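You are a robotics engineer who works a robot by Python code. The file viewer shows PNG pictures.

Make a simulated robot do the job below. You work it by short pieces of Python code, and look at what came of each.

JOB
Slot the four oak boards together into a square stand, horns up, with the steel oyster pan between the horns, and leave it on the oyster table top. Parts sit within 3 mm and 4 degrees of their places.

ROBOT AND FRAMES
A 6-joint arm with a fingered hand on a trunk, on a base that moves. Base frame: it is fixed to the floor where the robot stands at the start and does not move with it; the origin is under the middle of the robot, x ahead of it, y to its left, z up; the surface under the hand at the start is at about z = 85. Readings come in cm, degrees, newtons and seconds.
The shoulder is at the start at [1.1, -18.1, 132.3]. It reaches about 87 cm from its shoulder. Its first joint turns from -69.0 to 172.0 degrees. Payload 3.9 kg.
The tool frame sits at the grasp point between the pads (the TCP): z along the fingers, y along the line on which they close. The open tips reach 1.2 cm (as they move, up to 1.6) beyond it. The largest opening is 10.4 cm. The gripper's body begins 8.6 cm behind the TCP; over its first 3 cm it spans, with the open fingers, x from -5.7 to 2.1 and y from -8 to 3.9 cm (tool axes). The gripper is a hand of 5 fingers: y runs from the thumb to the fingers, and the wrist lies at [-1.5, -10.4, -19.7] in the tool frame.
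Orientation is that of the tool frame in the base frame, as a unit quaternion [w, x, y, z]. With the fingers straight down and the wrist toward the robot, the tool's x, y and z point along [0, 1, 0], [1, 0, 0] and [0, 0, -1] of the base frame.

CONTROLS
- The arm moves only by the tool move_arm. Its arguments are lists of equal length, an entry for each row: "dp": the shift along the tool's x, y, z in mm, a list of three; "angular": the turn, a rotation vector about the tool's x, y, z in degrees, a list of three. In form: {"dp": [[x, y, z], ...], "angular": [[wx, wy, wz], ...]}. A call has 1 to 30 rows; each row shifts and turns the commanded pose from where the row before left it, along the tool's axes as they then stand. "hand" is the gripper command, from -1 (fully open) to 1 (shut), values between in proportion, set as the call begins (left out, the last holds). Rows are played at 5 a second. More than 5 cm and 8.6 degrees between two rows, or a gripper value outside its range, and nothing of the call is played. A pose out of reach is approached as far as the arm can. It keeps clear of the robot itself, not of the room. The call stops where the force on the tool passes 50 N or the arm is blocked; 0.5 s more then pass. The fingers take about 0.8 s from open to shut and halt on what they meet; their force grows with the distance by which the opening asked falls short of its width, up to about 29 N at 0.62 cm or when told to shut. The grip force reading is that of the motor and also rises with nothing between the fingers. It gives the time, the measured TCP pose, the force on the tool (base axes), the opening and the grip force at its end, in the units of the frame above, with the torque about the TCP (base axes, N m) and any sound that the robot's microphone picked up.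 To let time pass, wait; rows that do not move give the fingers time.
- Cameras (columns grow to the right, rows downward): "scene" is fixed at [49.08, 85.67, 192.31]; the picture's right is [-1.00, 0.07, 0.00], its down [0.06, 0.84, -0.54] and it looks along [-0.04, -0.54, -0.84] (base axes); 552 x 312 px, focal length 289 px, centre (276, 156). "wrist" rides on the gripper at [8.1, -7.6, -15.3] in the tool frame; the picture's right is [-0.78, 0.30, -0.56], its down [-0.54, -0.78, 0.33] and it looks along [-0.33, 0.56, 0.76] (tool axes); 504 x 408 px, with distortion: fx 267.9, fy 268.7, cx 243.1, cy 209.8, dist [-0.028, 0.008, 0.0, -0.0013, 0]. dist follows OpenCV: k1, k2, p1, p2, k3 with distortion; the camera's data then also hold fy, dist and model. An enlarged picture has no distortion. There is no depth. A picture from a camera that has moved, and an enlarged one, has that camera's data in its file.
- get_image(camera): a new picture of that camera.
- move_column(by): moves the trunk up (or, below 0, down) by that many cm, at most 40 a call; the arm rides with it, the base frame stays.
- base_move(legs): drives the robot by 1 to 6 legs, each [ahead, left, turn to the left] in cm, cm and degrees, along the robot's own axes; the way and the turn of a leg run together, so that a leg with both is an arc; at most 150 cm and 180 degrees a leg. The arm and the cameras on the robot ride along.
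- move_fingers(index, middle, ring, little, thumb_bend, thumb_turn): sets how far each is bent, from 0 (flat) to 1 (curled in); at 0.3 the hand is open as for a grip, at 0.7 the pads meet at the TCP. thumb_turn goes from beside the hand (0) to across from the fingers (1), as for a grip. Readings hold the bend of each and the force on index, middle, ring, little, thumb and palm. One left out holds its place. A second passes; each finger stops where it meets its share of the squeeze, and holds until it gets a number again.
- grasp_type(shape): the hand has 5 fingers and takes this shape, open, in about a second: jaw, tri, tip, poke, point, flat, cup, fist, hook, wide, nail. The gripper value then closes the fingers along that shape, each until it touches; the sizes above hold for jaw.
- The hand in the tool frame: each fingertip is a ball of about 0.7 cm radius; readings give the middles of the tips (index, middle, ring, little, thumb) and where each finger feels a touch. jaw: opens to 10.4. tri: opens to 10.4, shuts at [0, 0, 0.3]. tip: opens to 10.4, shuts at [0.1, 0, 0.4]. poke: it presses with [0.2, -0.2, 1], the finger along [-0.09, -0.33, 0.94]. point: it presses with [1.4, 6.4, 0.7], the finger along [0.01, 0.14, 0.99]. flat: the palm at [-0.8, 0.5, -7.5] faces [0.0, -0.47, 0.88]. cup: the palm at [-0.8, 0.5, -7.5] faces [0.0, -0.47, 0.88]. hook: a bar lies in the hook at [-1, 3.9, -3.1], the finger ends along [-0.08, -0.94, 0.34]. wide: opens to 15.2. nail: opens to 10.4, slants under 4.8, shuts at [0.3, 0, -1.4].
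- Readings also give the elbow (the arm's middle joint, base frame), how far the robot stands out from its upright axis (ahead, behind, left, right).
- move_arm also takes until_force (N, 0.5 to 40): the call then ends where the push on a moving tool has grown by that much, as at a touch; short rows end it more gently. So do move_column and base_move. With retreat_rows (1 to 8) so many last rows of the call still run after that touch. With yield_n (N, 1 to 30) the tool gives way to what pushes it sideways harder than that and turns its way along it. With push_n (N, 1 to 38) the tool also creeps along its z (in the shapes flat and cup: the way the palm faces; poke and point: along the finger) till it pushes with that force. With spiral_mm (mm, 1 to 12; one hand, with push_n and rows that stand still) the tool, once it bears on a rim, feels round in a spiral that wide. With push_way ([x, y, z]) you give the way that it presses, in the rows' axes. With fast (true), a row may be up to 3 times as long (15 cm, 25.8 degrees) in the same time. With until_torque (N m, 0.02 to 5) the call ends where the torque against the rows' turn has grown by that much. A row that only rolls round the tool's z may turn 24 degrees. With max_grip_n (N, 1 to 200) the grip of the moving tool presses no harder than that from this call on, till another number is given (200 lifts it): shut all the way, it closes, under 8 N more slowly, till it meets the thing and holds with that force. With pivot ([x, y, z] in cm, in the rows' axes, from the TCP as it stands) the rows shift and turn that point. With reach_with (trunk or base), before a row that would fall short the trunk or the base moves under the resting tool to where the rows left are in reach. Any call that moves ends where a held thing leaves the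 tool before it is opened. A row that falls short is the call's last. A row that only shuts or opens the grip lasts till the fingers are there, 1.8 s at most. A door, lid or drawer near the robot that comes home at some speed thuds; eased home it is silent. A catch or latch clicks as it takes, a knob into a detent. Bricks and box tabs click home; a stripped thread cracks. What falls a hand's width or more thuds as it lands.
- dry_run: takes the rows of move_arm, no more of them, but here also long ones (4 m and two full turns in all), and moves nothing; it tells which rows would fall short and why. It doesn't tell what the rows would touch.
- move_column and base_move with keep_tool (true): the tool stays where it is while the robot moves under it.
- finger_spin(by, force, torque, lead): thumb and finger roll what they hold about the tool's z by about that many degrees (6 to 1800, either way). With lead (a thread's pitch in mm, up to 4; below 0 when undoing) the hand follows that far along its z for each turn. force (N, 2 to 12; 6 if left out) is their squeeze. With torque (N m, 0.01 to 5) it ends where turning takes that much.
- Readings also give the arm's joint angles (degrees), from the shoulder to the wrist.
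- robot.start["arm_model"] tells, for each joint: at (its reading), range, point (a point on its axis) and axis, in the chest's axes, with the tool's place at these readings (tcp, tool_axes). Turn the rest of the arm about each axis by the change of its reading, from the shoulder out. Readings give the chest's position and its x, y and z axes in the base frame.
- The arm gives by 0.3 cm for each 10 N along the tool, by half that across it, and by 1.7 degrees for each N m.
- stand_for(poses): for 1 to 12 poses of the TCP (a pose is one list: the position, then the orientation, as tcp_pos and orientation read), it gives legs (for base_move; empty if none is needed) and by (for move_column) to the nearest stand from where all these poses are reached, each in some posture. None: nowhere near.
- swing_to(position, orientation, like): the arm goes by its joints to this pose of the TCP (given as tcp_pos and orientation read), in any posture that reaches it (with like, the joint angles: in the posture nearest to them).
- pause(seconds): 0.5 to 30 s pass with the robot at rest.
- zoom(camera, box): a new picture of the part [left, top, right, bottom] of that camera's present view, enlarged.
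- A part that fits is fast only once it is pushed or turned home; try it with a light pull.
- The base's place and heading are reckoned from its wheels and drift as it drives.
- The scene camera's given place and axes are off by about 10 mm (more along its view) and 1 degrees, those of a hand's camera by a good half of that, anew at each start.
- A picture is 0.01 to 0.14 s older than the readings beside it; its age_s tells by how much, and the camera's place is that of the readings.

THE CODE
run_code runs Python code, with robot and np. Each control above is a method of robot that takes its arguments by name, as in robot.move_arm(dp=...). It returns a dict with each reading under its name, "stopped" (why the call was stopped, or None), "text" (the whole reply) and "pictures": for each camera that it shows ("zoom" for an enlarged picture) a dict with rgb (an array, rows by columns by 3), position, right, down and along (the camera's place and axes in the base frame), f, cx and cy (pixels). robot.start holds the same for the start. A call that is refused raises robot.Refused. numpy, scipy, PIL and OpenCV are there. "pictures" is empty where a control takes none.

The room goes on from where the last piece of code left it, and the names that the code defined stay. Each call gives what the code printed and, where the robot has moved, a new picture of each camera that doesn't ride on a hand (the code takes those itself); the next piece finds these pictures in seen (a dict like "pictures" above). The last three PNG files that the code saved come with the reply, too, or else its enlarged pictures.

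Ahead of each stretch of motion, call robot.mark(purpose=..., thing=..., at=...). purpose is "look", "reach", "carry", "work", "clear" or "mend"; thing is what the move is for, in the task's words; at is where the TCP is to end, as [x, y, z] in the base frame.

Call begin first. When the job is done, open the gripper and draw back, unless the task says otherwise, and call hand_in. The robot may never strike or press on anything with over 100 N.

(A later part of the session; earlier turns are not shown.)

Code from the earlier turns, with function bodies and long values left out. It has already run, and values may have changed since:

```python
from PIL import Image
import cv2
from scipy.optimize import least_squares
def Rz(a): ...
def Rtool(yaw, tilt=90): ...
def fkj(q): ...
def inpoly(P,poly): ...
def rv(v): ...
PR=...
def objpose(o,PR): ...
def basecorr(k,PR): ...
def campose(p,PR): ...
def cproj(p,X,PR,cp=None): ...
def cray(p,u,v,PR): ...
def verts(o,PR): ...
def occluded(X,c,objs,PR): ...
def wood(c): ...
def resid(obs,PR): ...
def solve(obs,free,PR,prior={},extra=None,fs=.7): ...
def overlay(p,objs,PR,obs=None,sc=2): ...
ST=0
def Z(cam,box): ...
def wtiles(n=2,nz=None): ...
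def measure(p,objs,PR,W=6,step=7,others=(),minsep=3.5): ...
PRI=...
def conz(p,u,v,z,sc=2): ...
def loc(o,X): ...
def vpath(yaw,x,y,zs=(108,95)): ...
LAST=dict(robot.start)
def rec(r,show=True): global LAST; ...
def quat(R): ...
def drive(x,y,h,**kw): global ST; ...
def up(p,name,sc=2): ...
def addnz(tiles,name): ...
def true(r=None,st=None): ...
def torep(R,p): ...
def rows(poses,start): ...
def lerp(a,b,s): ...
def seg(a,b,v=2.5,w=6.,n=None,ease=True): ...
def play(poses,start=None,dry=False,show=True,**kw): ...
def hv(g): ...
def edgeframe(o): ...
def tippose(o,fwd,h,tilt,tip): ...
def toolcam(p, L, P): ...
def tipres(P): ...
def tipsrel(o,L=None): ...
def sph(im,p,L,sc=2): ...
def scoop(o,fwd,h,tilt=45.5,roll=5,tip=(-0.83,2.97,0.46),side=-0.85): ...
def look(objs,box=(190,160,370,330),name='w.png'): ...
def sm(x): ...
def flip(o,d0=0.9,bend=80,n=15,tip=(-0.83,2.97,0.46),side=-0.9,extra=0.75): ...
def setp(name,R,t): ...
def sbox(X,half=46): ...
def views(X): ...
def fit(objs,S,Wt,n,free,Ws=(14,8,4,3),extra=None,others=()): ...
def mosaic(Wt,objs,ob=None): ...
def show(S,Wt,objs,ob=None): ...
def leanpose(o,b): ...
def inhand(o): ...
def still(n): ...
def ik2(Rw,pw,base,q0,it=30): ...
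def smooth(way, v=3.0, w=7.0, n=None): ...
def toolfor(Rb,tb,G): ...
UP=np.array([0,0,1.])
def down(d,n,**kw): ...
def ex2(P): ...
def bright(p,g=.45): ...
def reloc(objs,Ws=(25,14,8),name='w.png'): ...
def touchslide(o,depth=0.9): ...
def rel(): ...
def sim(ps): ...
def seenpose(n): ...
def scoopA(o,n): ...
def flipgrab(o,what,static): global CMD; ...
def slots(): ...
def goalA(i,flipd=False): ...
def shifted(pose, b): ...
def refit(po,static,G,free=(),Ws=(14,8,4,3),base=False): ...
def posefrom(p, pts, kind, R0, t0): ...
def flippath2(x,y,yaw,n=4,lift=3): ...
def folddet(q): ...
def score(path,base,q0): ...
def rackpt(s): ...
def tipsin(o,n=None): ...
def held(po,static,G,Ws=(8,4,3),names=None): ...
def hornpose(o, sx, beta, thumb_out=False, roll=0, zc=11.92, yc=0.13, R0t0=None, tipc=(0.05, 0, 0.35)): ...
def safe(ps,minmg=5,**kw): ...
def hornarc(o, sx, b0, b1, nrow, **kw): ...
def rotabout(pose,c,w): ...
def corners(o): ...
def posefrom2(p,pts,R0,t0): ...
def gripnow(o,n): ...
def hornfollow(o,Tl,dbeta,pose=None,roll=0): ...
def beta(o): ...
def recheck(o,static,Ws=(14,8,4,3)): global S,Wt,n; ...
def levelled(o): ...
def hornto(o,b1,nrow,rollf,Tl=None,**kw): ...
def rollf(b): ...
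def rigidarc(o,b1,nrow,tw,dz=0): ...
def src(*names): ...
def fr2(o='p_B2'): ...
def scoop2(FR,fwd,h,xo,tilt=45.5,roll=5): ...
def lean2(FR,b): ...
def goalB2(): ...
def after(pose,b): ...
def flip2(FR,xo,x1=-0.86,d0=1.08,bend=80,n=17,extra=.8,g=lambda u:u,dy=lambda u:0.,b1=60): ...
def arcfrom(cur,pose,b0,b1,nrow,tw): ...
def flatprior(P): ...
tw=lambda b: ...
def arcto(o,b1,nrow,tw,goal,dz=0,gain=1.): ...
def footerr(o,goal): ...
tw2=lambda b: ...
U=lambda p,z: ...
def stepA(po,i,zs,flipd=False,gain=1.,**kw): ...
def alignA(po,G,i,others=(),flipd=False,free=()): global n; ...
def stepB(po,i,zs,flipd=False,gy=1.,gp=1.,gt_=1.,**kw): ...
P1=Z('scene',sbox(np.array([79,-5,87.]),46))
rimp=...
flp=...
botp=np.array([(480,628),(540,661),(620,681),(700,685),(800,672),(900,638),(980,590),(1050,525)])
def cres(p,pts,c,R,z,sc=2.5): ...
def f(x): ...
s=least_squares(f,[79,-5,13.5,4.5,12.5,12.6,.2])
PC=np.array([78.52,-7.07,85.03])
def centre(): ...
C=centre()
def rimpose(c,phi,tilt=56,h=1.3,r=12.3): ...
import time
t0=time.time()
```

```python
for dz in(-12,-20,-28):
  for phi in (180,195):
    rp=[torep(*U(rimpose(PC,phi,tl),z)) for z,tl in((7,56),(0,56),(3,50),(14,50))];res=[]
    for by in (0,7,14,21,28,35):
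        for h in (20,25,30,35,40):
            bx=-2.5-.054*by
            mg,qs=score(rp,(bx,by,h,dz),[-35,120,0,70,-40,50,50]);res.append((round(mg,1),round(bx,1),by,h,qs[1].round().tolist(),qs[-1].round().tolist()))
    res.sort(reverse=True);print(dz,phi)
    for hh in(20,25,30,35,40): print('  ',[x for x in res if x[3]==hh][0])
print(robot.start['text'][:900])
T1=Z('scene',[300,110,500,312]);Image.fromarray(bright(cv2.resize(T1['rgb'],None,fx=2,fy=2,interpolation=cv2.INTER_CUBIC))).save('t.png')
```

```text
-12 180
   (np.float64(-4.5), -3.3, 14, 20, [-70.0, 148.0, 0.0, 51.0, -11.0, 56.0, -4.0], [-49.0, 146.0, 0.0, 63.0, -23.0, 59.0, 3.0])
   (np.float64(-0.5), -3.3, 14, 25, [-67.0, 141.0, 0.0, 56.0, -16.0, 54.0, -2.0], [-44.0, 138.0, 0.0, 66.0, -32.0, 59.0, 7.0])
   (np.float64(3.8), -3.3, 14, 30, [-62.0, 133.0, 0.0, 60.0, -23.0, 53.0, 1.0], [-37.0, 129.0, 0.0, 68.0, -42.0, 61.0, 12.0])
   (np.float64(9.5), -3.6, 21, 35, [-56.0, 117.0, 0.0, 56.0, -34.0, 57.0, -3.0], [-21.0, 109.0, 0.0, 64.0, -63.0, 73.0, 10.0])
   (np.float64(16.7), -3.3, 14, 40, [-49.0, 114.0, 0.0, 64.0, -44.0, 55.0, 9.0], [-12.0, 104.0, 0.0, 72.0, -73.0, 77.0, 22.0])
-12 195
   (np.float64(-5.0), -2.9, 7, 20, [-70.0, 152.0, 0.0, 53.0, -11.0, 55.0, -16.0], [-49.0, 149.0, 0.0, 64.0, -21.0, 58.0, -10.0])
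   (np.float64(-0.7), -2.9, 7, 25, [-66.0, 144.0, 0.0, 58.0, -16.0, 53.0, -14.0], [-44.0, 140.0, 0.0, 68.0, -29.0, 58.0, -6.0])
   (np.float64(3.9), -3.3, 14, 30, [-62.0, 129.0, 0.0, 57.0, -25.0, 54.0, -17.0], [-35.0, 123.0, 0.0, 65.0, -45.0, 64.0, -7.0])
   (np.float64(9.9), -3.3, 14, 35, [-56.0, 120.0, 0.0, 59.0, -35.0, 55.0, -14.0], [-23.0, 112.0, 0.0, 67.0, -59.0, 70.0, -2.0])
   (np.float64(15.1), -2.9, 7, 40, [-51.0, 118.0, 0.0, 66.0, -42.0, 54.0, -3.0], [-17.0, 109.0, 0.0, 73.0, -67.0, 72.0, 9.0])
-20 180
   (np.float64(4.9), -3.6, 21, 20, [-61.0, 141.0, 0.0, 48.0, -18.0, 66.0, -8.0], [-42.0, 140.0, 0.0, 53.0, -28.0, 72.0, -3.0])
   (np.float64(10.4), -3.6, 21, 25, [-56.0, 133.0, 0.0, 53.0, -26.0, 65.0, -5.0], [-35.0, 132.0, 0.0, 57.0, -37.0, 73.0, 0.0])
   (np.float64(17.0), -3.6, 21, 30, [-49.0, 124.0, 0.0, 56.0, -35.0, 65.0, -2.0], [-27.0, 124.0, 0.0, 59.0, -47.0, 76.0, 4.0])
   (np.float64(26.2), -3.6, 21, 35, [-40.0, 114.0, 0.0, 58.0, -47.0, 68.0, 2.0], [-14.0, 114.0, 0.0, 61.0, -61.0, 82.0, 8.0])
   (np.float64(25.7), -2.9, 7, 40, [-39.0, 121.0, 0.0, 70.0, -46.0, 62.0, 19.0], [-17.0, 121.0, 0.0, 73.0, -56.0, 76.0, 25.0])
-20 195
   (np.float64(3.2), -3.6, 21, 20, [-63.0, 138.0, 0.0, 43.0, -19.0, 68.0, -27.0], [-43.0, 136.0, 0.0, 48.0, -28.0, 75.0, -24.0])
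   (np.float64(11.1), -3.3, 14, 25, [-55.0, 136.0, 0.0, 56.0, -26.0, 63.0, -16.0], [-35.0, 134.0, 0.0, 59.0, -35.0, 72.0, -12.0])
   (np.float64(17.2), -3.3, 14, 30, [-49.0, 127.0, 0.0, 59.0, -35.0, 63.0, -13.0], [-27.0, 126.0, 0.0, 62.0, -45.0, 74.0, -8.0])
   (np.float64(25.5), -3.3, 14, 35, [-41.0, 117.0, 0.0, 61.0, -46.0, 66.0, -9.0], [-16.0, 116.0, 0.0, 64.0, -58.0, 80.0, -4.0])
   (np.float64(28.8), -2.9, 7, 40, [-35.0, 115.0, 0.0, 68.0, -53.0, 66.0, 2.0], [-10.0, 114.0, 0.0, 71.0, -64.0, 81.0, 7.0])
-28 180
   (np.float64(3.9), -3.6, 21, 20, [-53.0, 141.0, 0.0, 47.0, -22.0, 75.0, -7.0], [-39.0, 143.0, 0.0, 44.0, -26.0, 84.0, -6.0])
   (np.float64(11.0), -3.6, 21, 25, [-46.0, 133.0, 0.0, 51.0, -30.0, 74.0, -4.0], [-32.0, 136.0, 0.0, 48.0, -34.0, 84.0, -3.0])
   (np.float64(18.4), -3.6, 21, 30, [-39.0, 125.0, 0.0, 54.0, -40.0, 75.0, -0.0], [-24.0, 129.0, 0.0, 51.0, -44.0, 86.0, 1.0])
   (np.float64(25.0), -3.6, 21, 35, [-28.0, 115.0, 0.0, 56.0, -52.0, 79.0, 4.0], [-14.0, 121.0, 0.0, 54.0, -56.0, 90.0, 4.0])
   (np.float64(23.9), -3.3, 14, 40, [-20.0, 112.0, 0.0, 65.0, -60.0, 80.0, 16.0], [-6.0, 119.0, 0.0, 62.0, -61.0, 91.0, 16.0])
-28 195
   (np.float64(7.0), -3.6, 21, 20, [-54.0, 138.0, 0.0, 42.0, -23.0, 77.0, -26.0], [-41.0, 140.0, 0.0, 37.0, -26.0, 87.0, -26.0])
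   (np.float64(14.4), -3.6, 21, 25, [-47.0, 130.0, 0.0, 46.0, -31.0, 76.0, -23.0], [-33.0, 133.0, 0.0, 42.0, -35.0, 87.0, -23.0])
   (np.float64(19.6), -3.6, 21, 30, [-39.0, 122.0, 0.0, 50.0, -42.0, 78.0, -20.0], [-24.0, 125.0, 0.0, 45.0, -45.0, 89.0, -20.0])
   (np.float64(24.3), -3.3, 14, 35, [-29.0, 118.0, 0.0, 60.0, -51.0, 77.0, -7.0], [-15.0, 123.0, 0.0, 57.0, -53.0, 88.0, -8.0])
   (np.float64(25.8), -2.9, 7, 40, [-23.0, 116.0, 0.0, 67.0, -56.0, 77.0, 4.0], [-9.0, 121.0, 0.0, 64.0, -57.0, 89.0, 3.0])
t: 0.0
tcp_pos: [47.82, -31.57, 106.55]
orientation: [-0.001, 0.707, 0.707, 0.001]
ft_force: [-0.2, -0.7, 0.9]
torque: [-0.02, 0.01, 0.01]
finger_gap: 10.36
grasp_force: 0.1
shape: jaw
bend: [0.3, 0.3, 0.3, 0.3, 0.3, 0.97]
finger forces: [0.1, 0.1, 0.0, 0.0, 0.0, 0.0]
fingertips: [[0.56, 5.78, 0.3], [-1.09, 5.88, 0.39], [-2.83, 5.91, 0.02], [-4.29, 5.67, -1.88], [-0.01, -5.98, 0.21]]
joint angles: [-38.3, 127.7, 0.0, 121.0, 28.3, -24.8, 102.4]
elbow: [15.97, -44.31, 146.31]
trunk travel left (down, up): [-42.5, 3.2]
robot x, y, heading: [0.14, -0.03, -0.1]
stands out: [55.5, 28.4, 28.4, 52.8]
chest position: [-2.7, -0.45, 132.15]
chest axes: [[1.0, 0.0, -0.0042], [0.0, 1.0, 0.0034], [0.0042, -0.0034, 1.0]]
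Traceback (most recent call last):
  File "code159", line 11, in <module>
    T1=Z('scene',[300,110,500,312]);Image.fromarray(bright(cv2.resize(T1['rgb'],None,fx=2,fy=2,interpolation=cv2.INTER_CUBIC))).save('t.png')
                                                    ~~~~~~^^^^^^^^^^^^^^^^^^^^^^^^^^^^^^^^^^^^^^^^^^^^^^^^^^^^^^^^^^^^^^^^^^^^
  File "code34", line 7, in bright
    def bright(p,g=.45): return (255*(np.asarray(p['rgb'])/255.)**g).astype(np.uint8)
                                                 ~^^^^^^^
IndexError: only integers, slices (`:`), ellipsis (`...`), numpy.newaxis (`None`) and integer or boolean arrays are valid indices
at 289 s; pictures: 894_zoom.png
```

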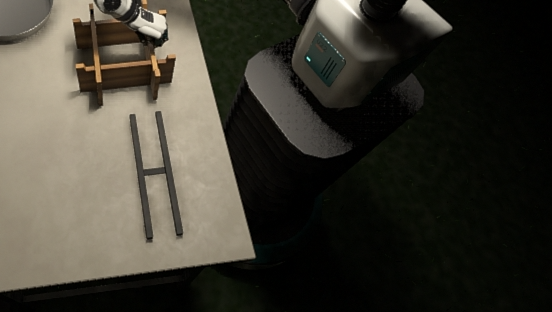

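```python
im=cv2.resize(bright(T1),None,fx=2.4,fy=2.4,interpolation=cv2.INTER_CUBIC)
x,y,h=LAST['robot x, y, heading'];print(LAST['stands out'],LAST['chest position'],LAST['chest axes'])
def poly(im,p,X,col,sc,closed=True):
    U_=(cproj(p,np.array(X,float),PR)+.5)*sc-.5;cv2.polylines(im,[np.round(U_*16).astype(np.int32)],closed,col,1,cv2.LINE_AA,4)
a=np.linspace(0,2*np.pi,60)
for z,R_,col in((15,28.4,(255,0,0)),(85,20,(0,255,0)),(100,20,(0,200,255))):
    poly(im,T1,np.c_[x+R_*np.cos(a),y+R_*np.sin(a),np.full(60,z)],col,2.4)
Image.fromarray(im).save('t.png')
for z in (95,100,105):
    print(z,[(Rz(-h)@(conz(T1,u,v,z,1)-[x,y,0])).round(1)[:2] for u,v in((245,66),(246,82),(302,150),(325,158),(350,152),(422,104),(420,80))])
print([conz(T1,u,v,85,1).round(1) for u,v in((195,5),(225,130),(254,257))])
```

```text
[46.1, 30.8, 28.4, 52.9] [-4.35, 33.85, 120.27] [[0.9221, 0.3818, -0.0624], [-0.3823, 0.924, 0.0037], [0.059, 0.0204, 0.998]]
95 [array([ 12.4, -15.4]), array([ 15. , -11.2]), array([14.2, 10.2]), array([10.7, 14.2]), array([ 4.5, 15.7]), array([-20.4,  14.1]), array([-25.3,   8.7])]
100 [array([ 15.3, -13.2]), array([17.8, -9.3]), array([17., 11.]), array([13.6, 14.8]), array([ 7.8, 16.3]), array([-15.8,  14.7]), array([-20.5,   9.7])]
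105 [array([ 18.2, -11. ]), array([20.5, -7.3]), array([19.8, 11.9]), array([16.6, 15.5]), array([11. , 16.9]), array([-11.3,  15.4]), array([-15.7,  10.6])]
[array([20.9, -4.8, 85. ]), array([19.8, 38.8, 85. ]), array([19.4, 70.5, 85. ])]
at 289 s; pictures: t.png
```

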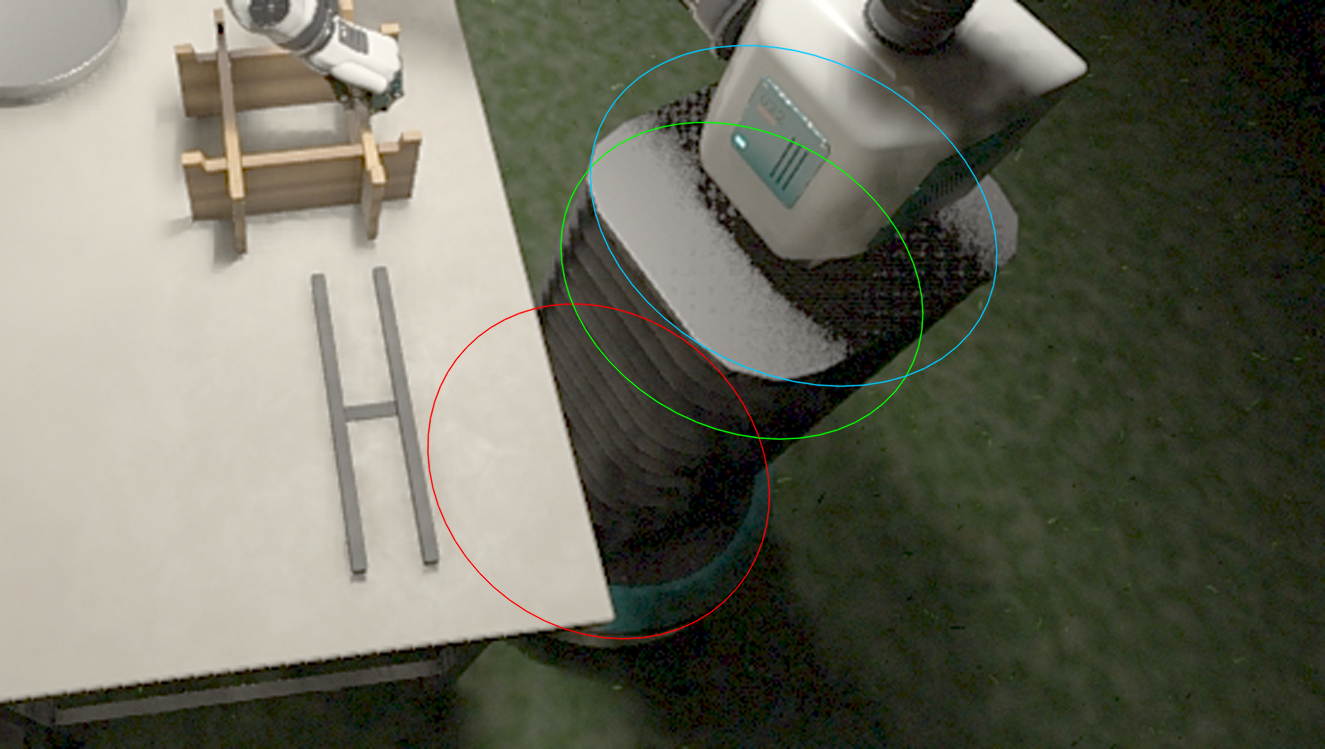

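```python
def panpath(phi0,phi1=272.6,tl=50):
    a=rimpose(PC,phi0,tl);b=rimpose(C+UP*11,phi1,tl)
    return [U(rimpose(PC,phi0,62),7),rimpose(PC,phi0,56),U(a,3),(a[0],a[1]+[-2,0,14])]+[U(lerp(U(a,11),b,s),3.5) for s in(.3,.6,1)]+[b,rimpose(C+UP*11,phi1,56),U(rimpose(C+UP*11,phi1,60),7)]
for phi in(180,195,210):
    rp=[torep(*p) for p in panpath(phi)];res=[]
    for by in (-4,0,4,8,12,16,20):
        for h in (32,36,40,44,48):
          for dx in(0,-2):
            bx=-2.5-.054*by+dx
            mg,qs=score(rp,(bx,by,h,-12),[-35,120,0,70,-40,50,20]);res.append((round(mg,1),round(bx,1),by,h,qs[1].round().tolist(),qs[7].round().tolist(),[round(folddet(q)) for q in qs]))
    res.sort(key=lambda x:-x[0]);print(phi)
    for x in res[:5]: print('  ',x)
```

```text
180
   (np.float64(14.0), -2.3, -4, 48, [-52.0, 124.0, 0.0, 72.0, -39.0, 49.0, 26.0], [-15.0, 116.0, 0.0, 115.0, -73.0, 59.0, -20.0], [26, 26, 22, 18, 13, 9, 9, 9, 12, 15])
   (np.float64(12.6), -2.5, 0, 44, [-53.0, 125.0, 0.0, 71.0, -36.0, 49.0, 21.0], [-13.0, 113.0, 0.0, 115.0, -75.0, 62.0, -24.0], [27, 27, 23, 19, 14, 9, 8, 8, 11, 14])
   (np.float64(10.7), -2.7, 4, 40, [-55.0, 127.0, 0.0, 69.0, -33.0, 50.0, 16.0], [-11.0, 110.0, 0.0, 114.0, -77.0, 66.0, -29.0], [28, 28, 25, 21, 15, 9, 7, 7, 11, 14])
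   (np.float64(10.3), -4.3, -4, 48, [-56.0, 126.0, 0.0, 67.0, -33.0, 51.0, 21.0], [-17.0, 117.0, 0.0, 111.0, -70.0, 59.0, -24.0], [27, 27, 24, 21, 16, 11, 11, 10, 14, 17])
   (np.float64(8.8), -4.5, 0, 44, [-57.0, 127.0, 0.0, 65.0, -30.0, 51.0, 17.0], [-15.0, 115.0, 0.0, 111.0, -72.0, 61.0, -28.0], [28, 28, 25, 22, 17, 11, 10, 9, 13, 16])
195
   (np.float64(13.9), -4.3, -4, 48, [-52.0, 120.0, 0.0, 67.0, -40.0, 53.0, 6.0], [-17.0, 117.0, 0.0, 111.0, -70.0, 59.0, -24.0], [24, 23, 19, 13, 11, 8, 11, 10, 14, 17])
   (np.float64(11.5), -4.5, 0, 44, [-54.0, 122.0, 0.0, 65.0, -36.0, 53.0, 1.0], [-15.0, 115.0, 0.0, 111.0, -72.0, 61.0, -28.0], [25, 25, 21, 16, 12, 8, 10, 9, 13, 16])
   (np.float64(10.5), -2.7, 4, 40, [-53.0, 122.0, 0.0, 68.0, -39.0, 52.0, -1.0], [-11.0, 110.0, 0.0, 114.0, -77.0, 66.0, -29.0], [26, 25, 20, 15, 10, 5, 7, 7, 11, 14])
   (np.float64(9.9), -2.9, 8, 36, [-56.0, 124.0, 0.0, 64.0, -34.0, 52.0, -7.0], [-10.0, 107.0, 0.0, 112.0, -78.0, 69.0, -35.0], [27, 26, 23, 18, 13, 7, 7, 6, 10, 13])
   (np.float64(9.3), -2.3, -4, 48, [-48.0, 117.0, 0.0, 72.0, -47.0, 52.0, 11.0], [-15.0, 116.0, 0.0, 115.0, -73.0, 59.0, -20.0], [22, 21, 16, 9, 6, 5, 9, 9, 12, 15])
210
   (np.float64(10.3), -4.5, 0, 44, [-54.0, 118.0, 0.0, 60.0, -38.0, 55.0, -19.0], [-15.0, 115.0, 0.0, 111.0, -72.0, 61.0, -28.0], [23, 23, 18, 11, 8, 5, 10, 9, 13, 16])
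   (np.float64(8.1), -2.9, 8, 36, [-58.0, 122.0, 0.0, 59.0, -33.0, 55.0, -27.0], [-10.0, 107.0, 0.0, 112.0, -78.0, 69.0, -35.0], [25, 24, 21, 15, 11, 4, 7, 6, 10, 13])
   (np.float64(7.7), -2.7, 4, 36, [-58.0, 126.0, 0.0, 61.0, -31.0, 53.0, -23.0], [-21.0, 125.0, 0.0, 112.0, -64.0, 52.0, -35.0], [28, 27, 24, 19, 17, 13, 13, 12, 15, 17])
   (np.float64(7.5), -4.7, 4, 40, [-59.0, 121.0, 0.0, 57.0, -32.0, 55.0, -25.0], [-14.0, 113.0, 0.0, 110.0, -73.0, 63.0, -33.0], [24, 24, 21, 16, 12, 7, 9, 9, 12, 16])
   (np.float64(7.2), -4.3, -4, 48, [-51.0, 115.0, 0.0, 63.0, -43.0, 55.0, -13.0], [-17.0, 117.0, 0.0, 111.0, -70.0, 59.0, -24.0], [22, 21, 15, 6, 4, 4, 11, 10, 14, 17])
at 289 s; pictures: none, as the robot has not moved
```

```python
Wz=Z('wrist',[200,160,330,310]);Image.fromarray(cv2.resize(bright(Wz,.6),None,fx=2,fy=2,interpolation=cv2.INTER_CUBIC)).save('a.png')
R,t=true();Sz=Z('scene',sbox(t+UP*4,22));im=cv2.resize(bright(Sz,.6),None,fx=2,fy=2,interpolation=cv2.INTER_CUBIC)
for T in np.array(LAST['fingertips']):
    u=(cproj(Sz,t+R@T,PR)[0]+.5)*2;cv2.circle(im,tuple(int(x) for x in u),4,(255,0,0),-1)
Image.fromarray(im).save('b.png')
F=robot.get_image(camera='scene')['pictures']['scene'];Image.fromarray(cv2.resize(bright(F,.4),None,fx=2,fy=2)).save('c.png');print(LAST['fingertips'],Wz['rgb'].shape)
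```

```text
[[0.79, 0.46, 0.35], [-0.94, 0.8, 0.41], [-2.54, -0.53, -6.48], [-3.59, -0.59, -6.97], [0.04, -1.6, 0.28]] (408, 504, 3)
at 289 s; pictures: a.png, b.png, c.png
```

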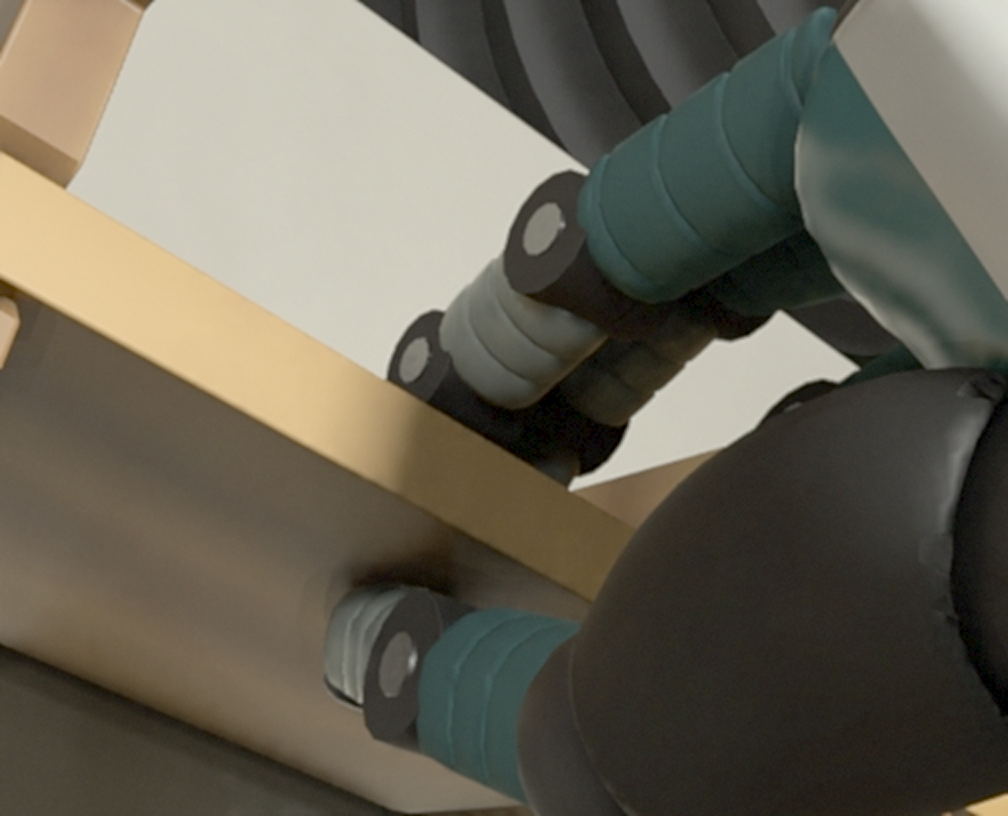

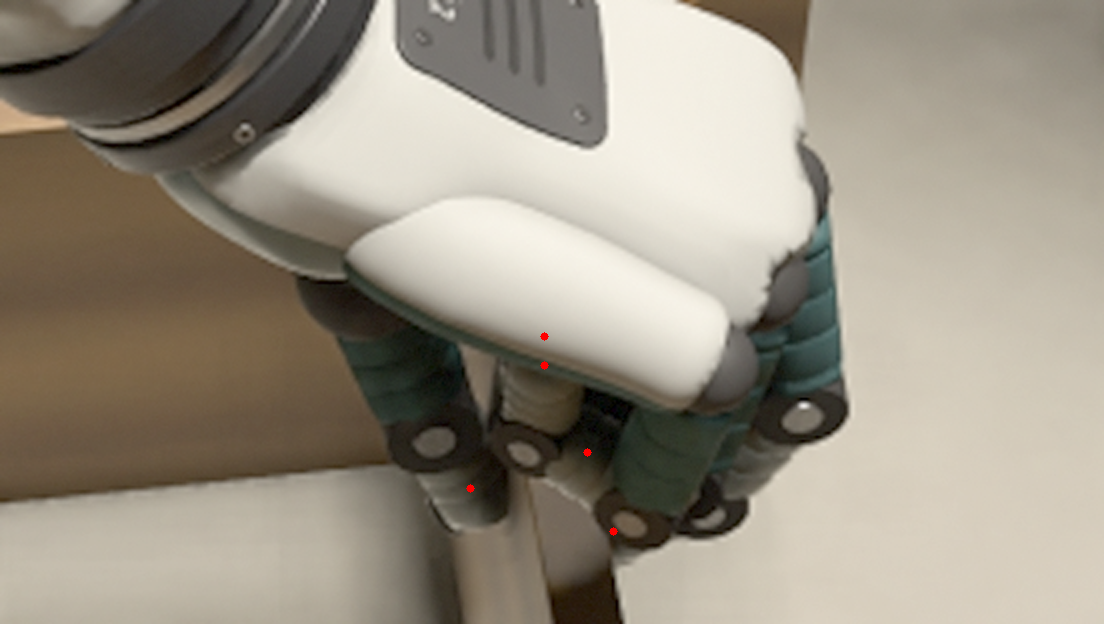

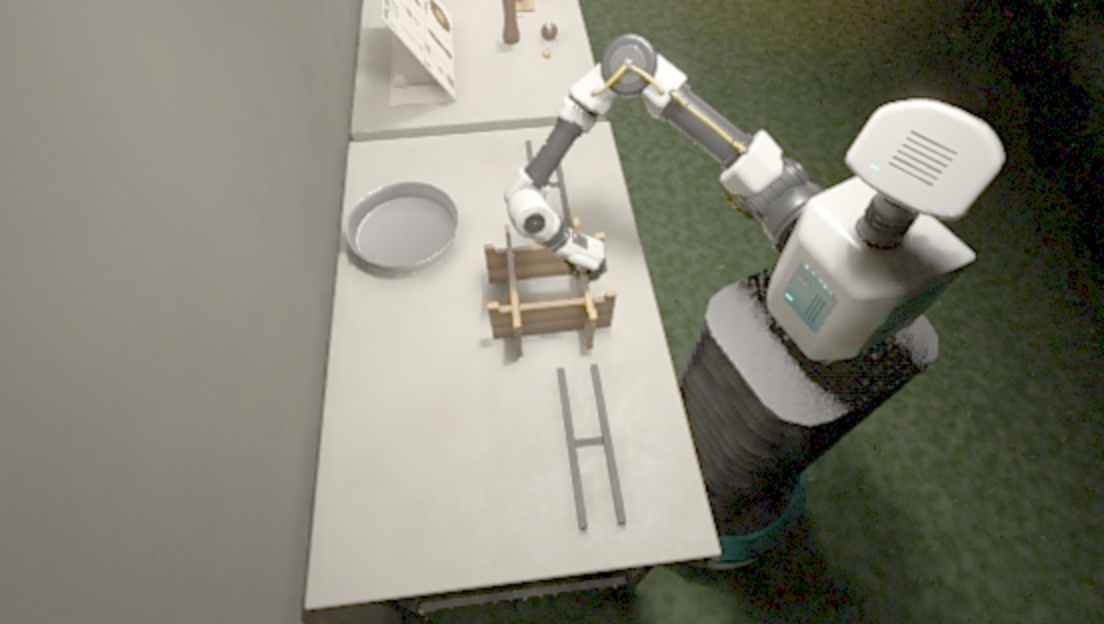

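```python
R,t=true()
def onx(p,u,v,x,sc=2):
    o,d=cray(p,(u+.5)/sc-.5,(v+.5)/sc-.5,PR);o=R.T@(o-t);d=R.T@d;return (o+d*(x-o[0])/d[0]).round(2)
for x in(.7,.85,1.0):
    print(x,'thumb IP w',onx(Wz,398,664,x+.04),'s',onx(Sz,435,441,-x+.04),' idx PIP',onx(Wz,544,228,x+.9),'DIP',onx(Wz,415,360,x+.75),' mid PIP s',onx(Sz,802,415,-.94-x),'DIP s',onx(Sz,708,513,-.94-x+.1))
print('thumb axis upper',onx(Sz,392,350,0.),onx(Sz,375,300,0.),'inner edge',onx(Sz,462,350,0),onx(Sz,482,440,0),onx(Sz,506,500,0))
```

```text
0.7 thumb IP w [ 0.74 -2.4  -1.17] s [-0.66 -2.22 -1.8 ]  idx PIP [ 1.6   2.6  -2.89] DIP [ 1.45  1.59 -0.46]  mid PIP s [-1.64  3.82 -3.24] DIP s [-1.54  2.34 -0.69]
0.85 thumb IP w [ 0.89 -2.51 -1.43] s [-0.81 -2.23 -1.98]  idx PIP [ 1.75  2.37 -3.15] DIP [ 1.6   1.39 -0.76]  mid PIP s [-1.79  3.8  -3.41] DIP s [-1.69  2.32 -0.87]
1.0 thumb IP w [ 1.04 -2.62 -1.7 ] s [-0.96 -2.23 -2.15]  idx PIP [ 1.9   2.14 -3.41] DIP [ 1.75  1.19 -1.07]  mid PIP s [-1.94  3.78 -3.58] DIP s [-1.84  2.31 -1.05]
thumb axis upper [ 0.  -2.9 -3.4] [ 0.   -3.17 -4.67] inner edge [ 0.   -1.73 -3.33] [ 0.   -1.4  -1.01] [ 0.   -0.98  0.58]
at 289 s; pictures: none, as the robot has not moved
```

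```python
PAN=dict(Rb=11.93,Rr=13.17,H=4.35)
def wallr(z): return PAN['Rb']+(PAN['Rr']-PAN['Rb'])*z/PAN['H']
def rimgrip(c,phi,tilt=55,h=.98,out=0.,fy=.62):
    # fingertip middles at height h, touching the outer wall (+out); fy: their tool y
    R=Rtool(phi,tilt);e=Rz(phi)@[1,0,0];return R,c+e*(wallr(h)+.6+out)+UP*h-R@np.array([0,fy,.4])
PHI=182.6
g0=rimgrip(PC,PHI);print(g0[1])
rp=[torep(*p) for p in (U(g0,8),U(g0,-.2),U(rimgrip(PC,PHI,47),3),U(rimgrip(PC,PHI,47),15),U(g0,15),U(g0,11),U(rimgrip(PC,PHI,60),18))];res=[]
for by in (2,5,8,11,14):
    for h in (38,40,42,44,46):
        bx=-2.8-.03*by
        mg,qs=score(rp,(bx,by,h,-12),[-35,120,0,70,-40,50,20]);res.append((round(mg,1),round(bx,1),by,h,qs[1].round().tolist(),qs[4].round().tolist(),[round(folddet(q)) for q in qs]))
res.sort(key=lambda x:-x[0])
for x in res[:10]: print('  ',x)
```

```text
[66.   -7.64 86.69]
   (np.float64(18.1), -2.9, 2, 46, [-48.0, 117.0, 0.0, 71.0, -46.0, 51.0, 21.0], [-21.0, 114.0, 0.0, 73.0, -59.0, 75.0, 27.0], [18, 21, 14, 12, 18, 18, 22])
   (np.float64(17.9), -2.9, 5, 44, [-48.0, 116.0, 0.0, 70.0, -46.0, 52.0, 17.0], [-21.0, 114.0, 0.0, 72.0, -60.0, 76.0, 24.0], [18, 21, 14, 11, 18, 18, 22])
   (np.float64(17.3), -3.0, 8, 42, [-49.0, 116.0, 0.0, 69.0, -45.0, 52.0, 14.0], [-21.0, 113.0, 0.0, 70.0, -59.0, 76.0, 20.0], [18, 21, 14, 11, 18, 18, 22])
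   (np.float64(16.2), -3.1, 11, 40, [-50.0, 116.0, 0.0, 67.0, -43.0, 53.0, 10.0], [-22.0, 114.0, 0.0, 68.0, -59.0, 76.0, 16.0], [18, 21, 14, 11, 18, 18, 22])
   (np.float64(14.9), -2.9, 2, 44, [-51.0, 121.0, 0.0, 71.0, -41.0, 50.0, 19.0], [-26.0, 119.0, 0.0, 72.0, -53.0, 72.0, 25.0], [22, 24, 18, 17, 22, 21, 25])
   (np.float64(14.7), -2.9, 5, 42, [-51.0, 121.0, 0.0, 70.0, -41.0, 50.0, 15.0], [-26.0, 118.0, 0.0, 71.0, -54.0, 73.0, 22.0], [21, 24, 18, 16, 22, 21, 25])
   (np.float64(14.6), -3.2, 14, 38, [-51.0, 116.0, 0.0, 64.0, -41.0, 53.0, 5.0], [-24.0, 114.0, 0.0, 65.0, -57.0, 76.0, 12.0], [19, 21, 15, 12, 19, 19, 22])
   (np.float64(14.1), -3.0, 8, 40, [-52.0, 120.0, 0.0, 68.0, -40.0, 51.0, 12.0], [-26.0, 118.0, 0.0, 70.0, -53.0, 73.0, 18.0], [21, 24, 18, 16, 22, 21, 25])
   (np.float64(13.0), -3.1, 11, 38, [-53.0, 120.0, 0.0, 66.0, -39.0, 51.0, 8.0], [-27.0, 118.0, 0.0, 67.0, -53.0, 73.0, 14.0], [22, 24, 18, 16, 22, 21, 25])
   (np.float64(12.3), -2.9, 2, 42, [-54.0, 125.0, 0.0, 70.0, -37.0, 49.0, 17.0], [-30.0, 123.0, 0.0, 72.0, -48.0, 70.0, 23.0], [24, 26, 22, 20, 25, 24, 27])
at 289 s; pictures: none, as the robot has not moved
```

```python
B=(-3.1,10,40.2)
hi=(g0[0],g0[1]+[-1.5,0,13.5]);sp=shifted(hi,B);print(sp[1])
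cur=true();w1=U(cur,4.4)
w2=(lerp(cur,sp,.2)[0],np.array([41,12.5,102.5]))
tr=[U(cur,z) for z in(.5,1.6,3.1,4.4)]+smooth([w1,w2,(lerp(cur,sp,.75)[0],np.array([52.5,2.5,102.6])),U(sp,1.0)],v=3,w=7.5)
mg,qs=sim(tr);print(len(tr),mg,[round(folddet(q)) for q in qs],play(tr,dry=True)[:30]);print(np.array([p[1] for p in tr]).round(1))
assert mg>5
robot.mark(purpose='clear',thing='let go of the last oak board',at=w1[1].round(1).tolist())
r=rec(robot.move_arm(**still(3),hand=hv(3.4)));assert r['finger_gap']>2.8
r=safe(tr);assert not r['stopped']
ST_=['s_A1','s_A2','s_B1','s_B2']
S=[Z('scene',sbox(C+[0,0,7],60)),Z('scene',sbox(C+[0,4,5],46))]
ob=fit(ST_,S,[],None,ST_,Ws=(4,3),extra=lambda P:np.r_[(P['s_A1'][1]-15.97)/.1,(P['s_A2'][1]-15.25)/.1]);Image.fromarray(overlay(S[0],ST_,PR,ob)).save('s.png');rel();print(centre())
```

```text
[ 55.55  -2.51 100.19]
17 22.0665468824357 [20, 20, 20, 20, 19, 19, 19, 19, 19, 20, 20, 21, 20, 20, 19, 17, 16] every row is in reach
fingerti
[[ 37.6  15.2  94.4]
 [ 37.6  15.2  95.5]
 [ 37.6  15.2  97. ]
 [ 37.6  15.2  98.3]
 [ 38.2  14.7  99.5]
 [ 39.1  14.1 100.9]
 [ 40.2  13.1 102.2]
 [ 41.6  12.  102.5]
 [ 43.5  10.5 102.5]
 [ 45.7   8.8 102.6]
 [ 48.    7.  102.6]
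 [ 50.1   5.1 102.6]
 [ 51.9   3.2 102.6]
 [ 53.2   1.5 102.5]
 [ 54.3  -0.1 102.1]
 [ 55.   -1.5 101.6]
 [ 55.5  -2.5 101.2]]
{'t': 290.4, 'stopped': None, 'tcp_pos': [37.96, 15.13, 93.83], 'ft_force': [-0.5, -0.3, -0.6], 'torque': [0.01, -0.01, -0.03], 'finger_gap': 3.33, 'grasp_force': 0.0, 'finger forces': [0.0, 0.1, 0.0, 0.1, 0.0, 0.0], 'joint angles': [-37.7, 125.0, 0.0, 98.2, -36.8, 77.3, 20.9]}
{'t': 294.3, 'stopped': None, 'tcp_pos': [56.04, -2.22, 101.16], 'ft_force': [-0.1, -0.8, 0.2], 'torque': [0.0, -0.01, 0.02], 'finger_gap': 3.33, 'grasp_force': 0.0, 'finger forces': [0.0, 0.0, 0.0, 0.1, 0.0, 0.0], 'joint angles': [-17.8, 111.2, 0.0, 74.0, -63.4, 76.6, 21.7]}
fit (665, np.float64(0.17959917273265447)) [('s', 's_A1', 72), ('s', 's_A2', 75), ('s', 's_B1', 83), ('s', 's_B2', 81), ('s', 's_A1', 92), ('s', 's_A2', 76), ('s', 's_B1', 131), ('s', 's_B2', 55)]
   s_B2 [45.79  8.08  2.69] [0.01 0.01 0.1 ]
   s_B1 [45.15 23.11  2.8 ] [0.01 0.01 0.06]
   s_A1 [ 52.98  15.98 -87.37] [0.01 0.1  0.06]
   s_A2 [37.98 15.23 92.34] [0.01 0.06 0.06]
B1 rel B2 [ 0.06 15.05  0.  ] 0.1187162529613146
[45.48 15.6  85.03]
at 294 s; pictures: scene, s.png
```

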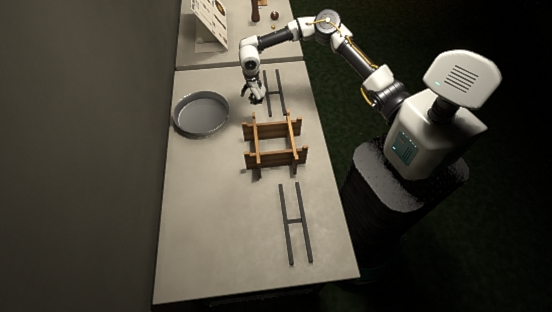

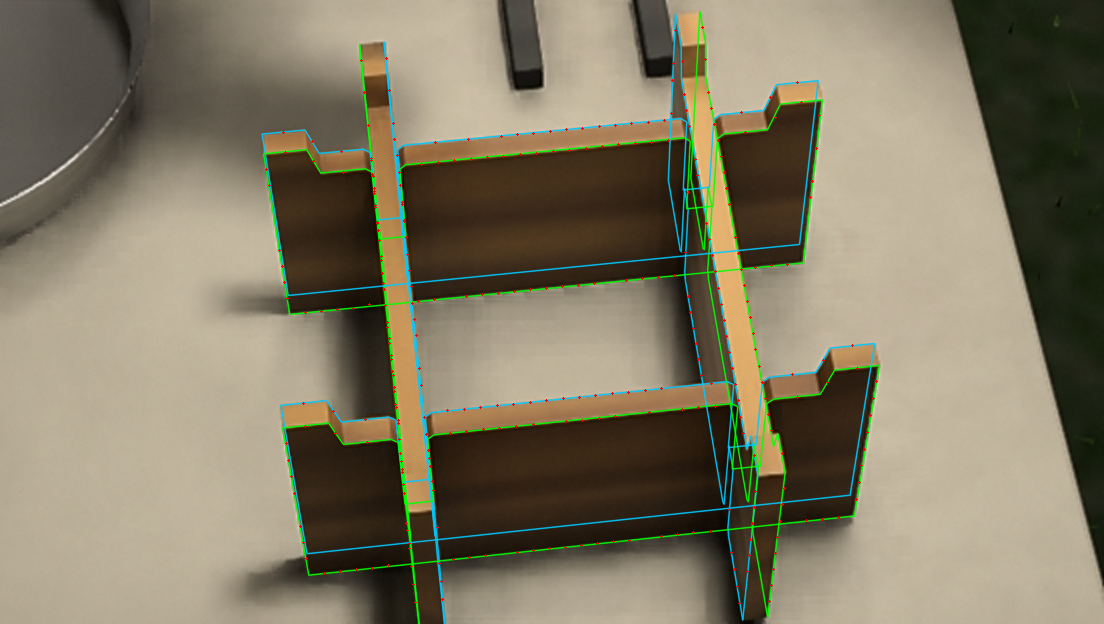

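```python
from scipy.ndimage import map_coordinates,gaussian_filter1d
PR['pan']=np.array([78.52,-7.07,85.03,0,0.]);PR['pd']=np.array([13.17,4.35,11.93,11.85,.3])
def panRT(P): v=P['pan'];return rv([v[3],v[4],0]),v[:3]
def pancirc(P,k,th):
    Rr,H,Rb,Rf,zf=P['pd'];r,z=[(Rr,H),(Rf,zf),(Rb,0)][k];R,t=panRT(P)
    return np.c_[r*np.cos(th),r*np.sin(th),np.full(len(th),z)]@R.T+t
def panvis(P,k,X,cam):
    if k==0: return np.ones(len(X),bool)
    Rr,H,Rb,Rf,zf=P['pd'];R,t=panRT(P);x=(X-t)@R;c=(cam-t)@R
    if k==1:
        s=(H-x[:,2])/(c[2]-x[:,2]);q=x+s[:,None]*(c-x);return np.hypot(q[:,0],q[:,1])<Rr-.35
    e=x[:,:2]/Rb;nn=np.c_[e*H,np.full(len(x),-(Rr-Rb))];nn/=np.linalg.norm(nn,axis=1)[:,None];d=c-x;d/=np.linalg.norm(d,axis=1)[:,None]
    return (nn*d).sum(1)>.1
def measpan(p,W,ks=(0,1,2),occ=(),N=180,thr=2.5):
    cp=campose(p,PR);img=np.asarray(p['rgb'],np.float32);h,w=img.shape[:2];out=[];th0=np.linspace(0,2*np.pi,N,endpoint=False)
    for k in ks:
        X=pancirc(PR,k,th0);m=panvis(PR,k,X,cp[1])&(((X-cp[1])@cp[0][:,2])>3)
        u=cproj(p,X,PR,cp);m&=(u[:,0]>W+4)&(u[:,0]<w-W-5)&(u[:,1]>W+4)&(u[:,1]<h-W-5)
        if occ and m.any(): m[m]=~occluded(X[m],cp[1],list(occ),PR)
        if m.any(): m[m]=~handocc(X[m],cp[1])
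        if not m.any(): continue
        th=th0[m];u=u[m];ta=cproj(p,pancirc(PR,k,th+.003),PR,cp)-u;ta/=np.linalg.norm(ta,axis=1)[:,None];no=np.c_[ta[:,1],-ta[:,0]]
        r=np.arange(-W-3,W+3.01,.5);Gd=u[:,None,None,:]+r[None,:,None,None]*no[:,None,None,:]+np.array([-2,-1,0,1,2])[None,None,:,None]*ta[:,None,None,:]
        pf=np.stack([map_coordinates(img[...,c],[Gd[...,1],Gd[...,0]],order=1,mode='nearest') for c in range(3)],-1).mean(2)
        d=gaussian_filter1d(pf,1.6,axis=1,order=1)*2;g=np.sqrt((d**2).sum(-1)*.3+2*(d[...,0]-d[...,2])**2);rows=[]
        for q in range(len(u)):
            gg=g[q]*np.exp(-.5*(r/(W*1.2))**2);gg[:6]=0;gg[-6:]=0;j=gg.argmax()
            if g[q,j]<thr or g[q,j]<g[q,j-1] or g[q,j]<g[q,j+1]: continue
            den=g[q,j-1]-2*g[q,j]+g[q,j+1];off=r[j]+(.25*(g[q,j-1]-g[q,j+1])/den if den<0 else 0)
            rows.append([th[q],*(u[q]+off*no[q])])
        if rows: out.append((p,k,np.array(rows)))
    return out
def handocc(X,cam):
    R,t=true();x=(X-t)@R;c=(cam-t)@R;m=np.zeros(len(X),bool);T=np.array(LAST['fingertips'])
    caps=[(T[4],(0,-4,-6.5),1.1),((0,-4,-7),(-.5,-5,-11),2.3),(T[0],(.9,T[0][1]+2.3,-3),1.1),(T[1],(-1,T[1][1]+2.6,-3),1.1),((0,3,-3),(0,3,-8),2.2),((-3.3,2,-4),(-3.3,2,-8),2.4),((-1.7,1,-9),(-1.5,-10.4,-19.7),4.3),((-1.5,-10.4,-19.7),(-1.5,-17,-28),5.5)]
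    for a,b,rr in caps:
        for s in np.linspace(0,1,8):
            q=np.array(a)*(1-s)+np.array(b)*s;d=c-x;L=np.clip(((q-x)*d).sum(1)/(d*d).sum(1),0,1);m|=np.linalg.norm(x+L[:,None]*d-q,axis=1)<rr
    return m
def panres(po,P):
    o=[]
    for p,k,rw in po:
        cp=campose(p,P);u=cproj(p,pancirc(P,k,rw[:,0]),P,cp);ta=cproj(p,pancirc(P,k,rw[:,0]+.003),P,cp)-u;ta/=np.linalg.norm(ta,axis=1)[:,None]
        o.append(((rw[:,1:]-u)*np.c_[ta[:,1],-ta[:,0]]).sum(1)*(1 if k==0 else .6))
    return np.concatenate(o)
def fitpan(pics,free,objs=(),Ws=(14,8,4,3),extra=None,ks=(0,1,2),keep=[]):
    for W in Ws:
        po=sum([measpan(p,W*(1.5 if p['cam']=='wrist' and W>4 else 1),ks,occ=objs) for p in pics],[]);ob=sum([measure(p,list(objs),PR,W,step=10) for p in pics],[]) if objs else []
        ob=[(p,o,rw[~panocc(p,o,rw)]) for p,o,rw in ob];ob=[x for x in ob if len(x[2])]
        fs=max(.8,W/4);sz=[len(PR[k]) for k in free];x0=np.concatenate([PR[k] for k in free])
        def un(x):
            P=dict(PR);i=0
            for k,s in zip(free,sz): P[k]=x[i:i+s];i+=s
            return P
        def f(x):
            P=un(x);r=np.r_[panres(po+keep,P),resid(ob,P) if ob else []];r=np.sign(r)*fs*np.sqrt(np.log1p((r/fs)**2))
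            return np.concatenate([r]+[(P[k]-m)/s for k,(m,s) in PRI.items() if k in free]+([extra(P)] if extra else []))
        s=least_squares(f,x0,max_nfev=20);P=un(s.x);PR.update({k:P[k].copy() for k in free})
    sd=un(np.sqrt(np.diag(np.linalg.pinv(s.jac.T@s.jac))));r=panres(po,PR)
    print('panfit',len(r),np.median(abs(r)).round(2),[(p['cam'][0],k,len(rw)) for p,k,rw in po],'boards',sum(len(x[2]) for x in ob))
    for k in free: print('  ',k,PR[k],sd[k])
    return po,ob
def panocc(p,o,rw):
    cp=campose(p,PR);R,t=panRT(PR);Rr,H,Rb,Rf,zf=PR['pd'];m=np.zeros(len(rw),bool);c=(cp[1]-t)@R
    V=verts(o,PR);X=V[rw[:,0].astype(int),rw[:,1].astype(int)];dist=np.linalg.norm(X-cp[1],axis=1)
    d=np.array([cray(p,u,v,PR)[1] for u,v in rw[:,3:]])@R
    for z,r in((0,Rb),(H/2,(Rb+Rr)/2),(H,Rr)):
        s=(z-c[2])/d[:,2];q=c+s[:,None]*d;m|=(np.hypot(q[:,0],q[:,1])<r+.25)&(s>0)&(s<dist+15)
    return m
def drawpan(p,po=None,ob=None,objs=(),sc=2):
    im=overlay(p,list(objs),PR,ob,sc=sc);th=np.linspace(0,2*np.pi,120);cp=campose(p,PR)
    for k,col in enumerate([(255,255,0),(255,0,255),(0,255,255)]):
        X=pancirc(PR,k,th);m=panvis(PR,k,X,cp[1])&(((X-cp[1])@cp[0][:,2])>3)
        for u in (cproj(p,X[m],PR)+.5)*sc-.5:
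            if abs(u).max()<5000: cv2.circle(im,tuple(int(round(x*16)) for x in u),16,col,-1,cv2.LINE_AA,4)
    for pp,k,rw in po or []:
        if pp is p:
            for r in rw: cv2.circle(im,tuple(int(x) for x in np.round((r[1:]+.5)*sc-.5)),1,(255,0,0),-1)
    return im
def showpan(S,Wt,po,ob=None,objs=()):
    Image.fromarray(drawpan(S,po,ob,objs)).save('s.png');t=[drawpan(p,po,ob,objs,1) for p in Wt];Image.fromarray(np.vstack([np.hstack(t[:2]),np.hstack(t[2:])])).save('w.png')
robot.mark(purpose='reach',thing='steel oyster pan, by its near wall',at=g0[1].round(1).tolist())
r=drive(*B);assert not r['stopped']
S,Wt,n=views(PC+[0,0,2.5]);S=[Z('scene',sbox(PC+[0,0,3],50))]
onT=lambda P:np.r_[(P['pan'][2]-85.03)/.01,P['pan'][3:]/.02,(P['pd'][4]-.25)/.2]
po,ob=fitpan(S,['pan','pd'],Ws=(5,3),extra=onT);showpan(S[0],Wt,po,objs=ST_)
```

```text
{'t': 297.3, 'stopped': None, 'tcp_pos': [64.72, -7.11, 101.19], 'ft_force': [-0.5, -0.5, 0.0], 'torque': [-0.02, 0.01, -0.02], 'finger_gap': 3.33, 'grasp_force': 0.0, 'finger forces': [0.0, 0.0, 0.0, 0.0, 0.0, 0.0], 'joint angles': [-17.7, 111.2, 0.0, 74.0, -63.4, 76.7, 21.6]}
base [-3.01, 9.61, 40.2]
panfit 295 0.2 [('s', 0, 166), ('s', 1, 91), ('s', 2, 38)] boards 0
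   pan [78.58 -7.1  85.03  0.01  0.01] [0.05 0.15 0.01 0.02 0.02]
   pd [13.18  4.34 11.94 11.9   0.24] [0.02 0.17 0.14 0.04 0.17]
at 297 s; pictures: scene, s.png, w.png
```

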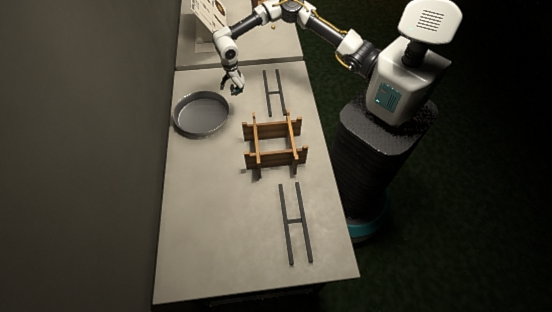

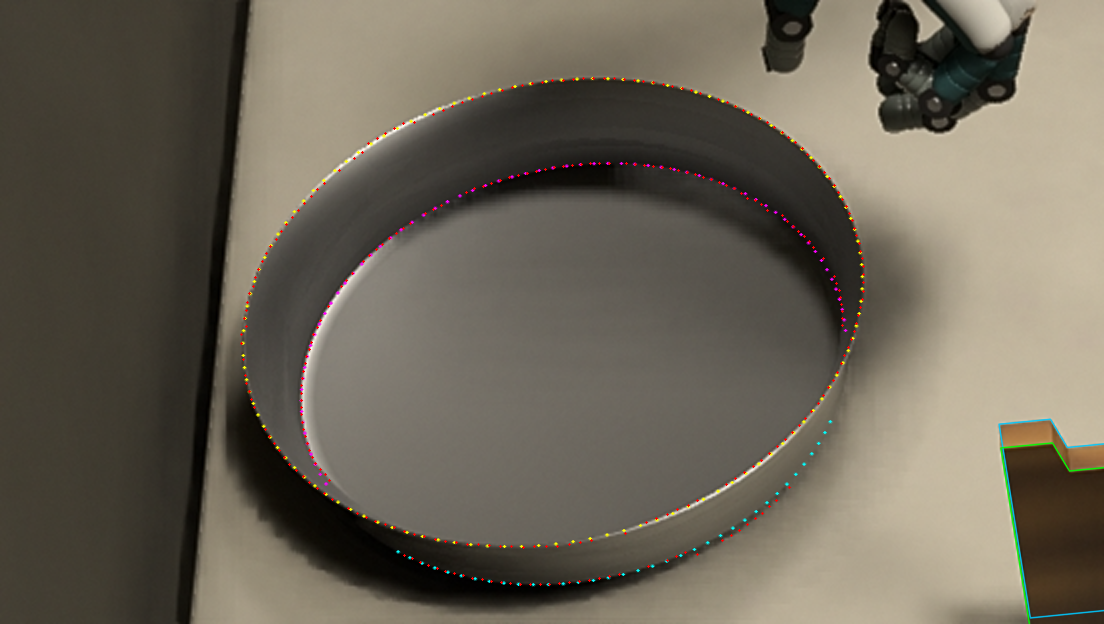

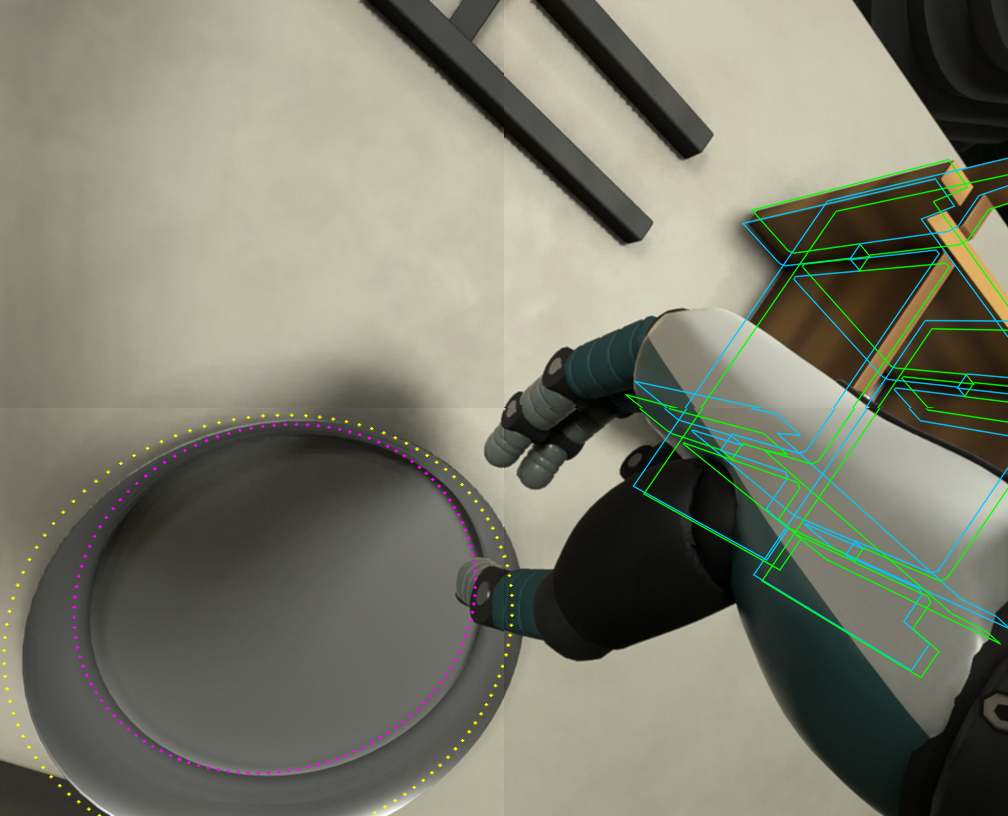

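```python
k='b%d'%ST;PRI[k]=(PR[k].copy(),np.array([1.5,1.5,1.5]))
wf=Z('wrist',[0,0,504,408]);po,ob=fitpan([wf],[k],objs=ST_,Ws=(14,9,5))
po,ob=fitpan(S+Wt,[k,n,'pan','pd'],objs=ST_,Ws=(6,4,3),extra=onT);showpan(S[0],Wt,po,ob,objs=ST_);KEEP=po;print(seenpose(n)[1])
```

```text
panfit 273 0.43 [('w', 0, 115), ('w', 1, 158)] boards 53
   b15 [-0.01 -0.5  -0.7 ] [0.02 0.02 0.04]
panfit 526 0.17 [('s', 0, 169), ('s', 1, 92), ('s', 2, 33), ('w', 0, 105), ('w', 1, 119), ('w', 0, 8)] boards 122
   b15 [-0.03 -0.5  -0.51] [0.12 0.1  0.13]
   n105 [ 0.   -0.    0.01  0.03  0.01 -0.  ] [0.08 0.08 0.02 0.06 0.06 0.12]
   pan [78.54 -6.95 85.03  0.    0.01] [0.02 0.04 0.01 0.02 0.02]
   pd [13.17  4.52 11.79 11.86  0.41] [0.01 0.04 0.05 0.02 0.06]
[ 64.49  -7.77 101.2 ]
at 297 s; pictures: s.png, w.png
```

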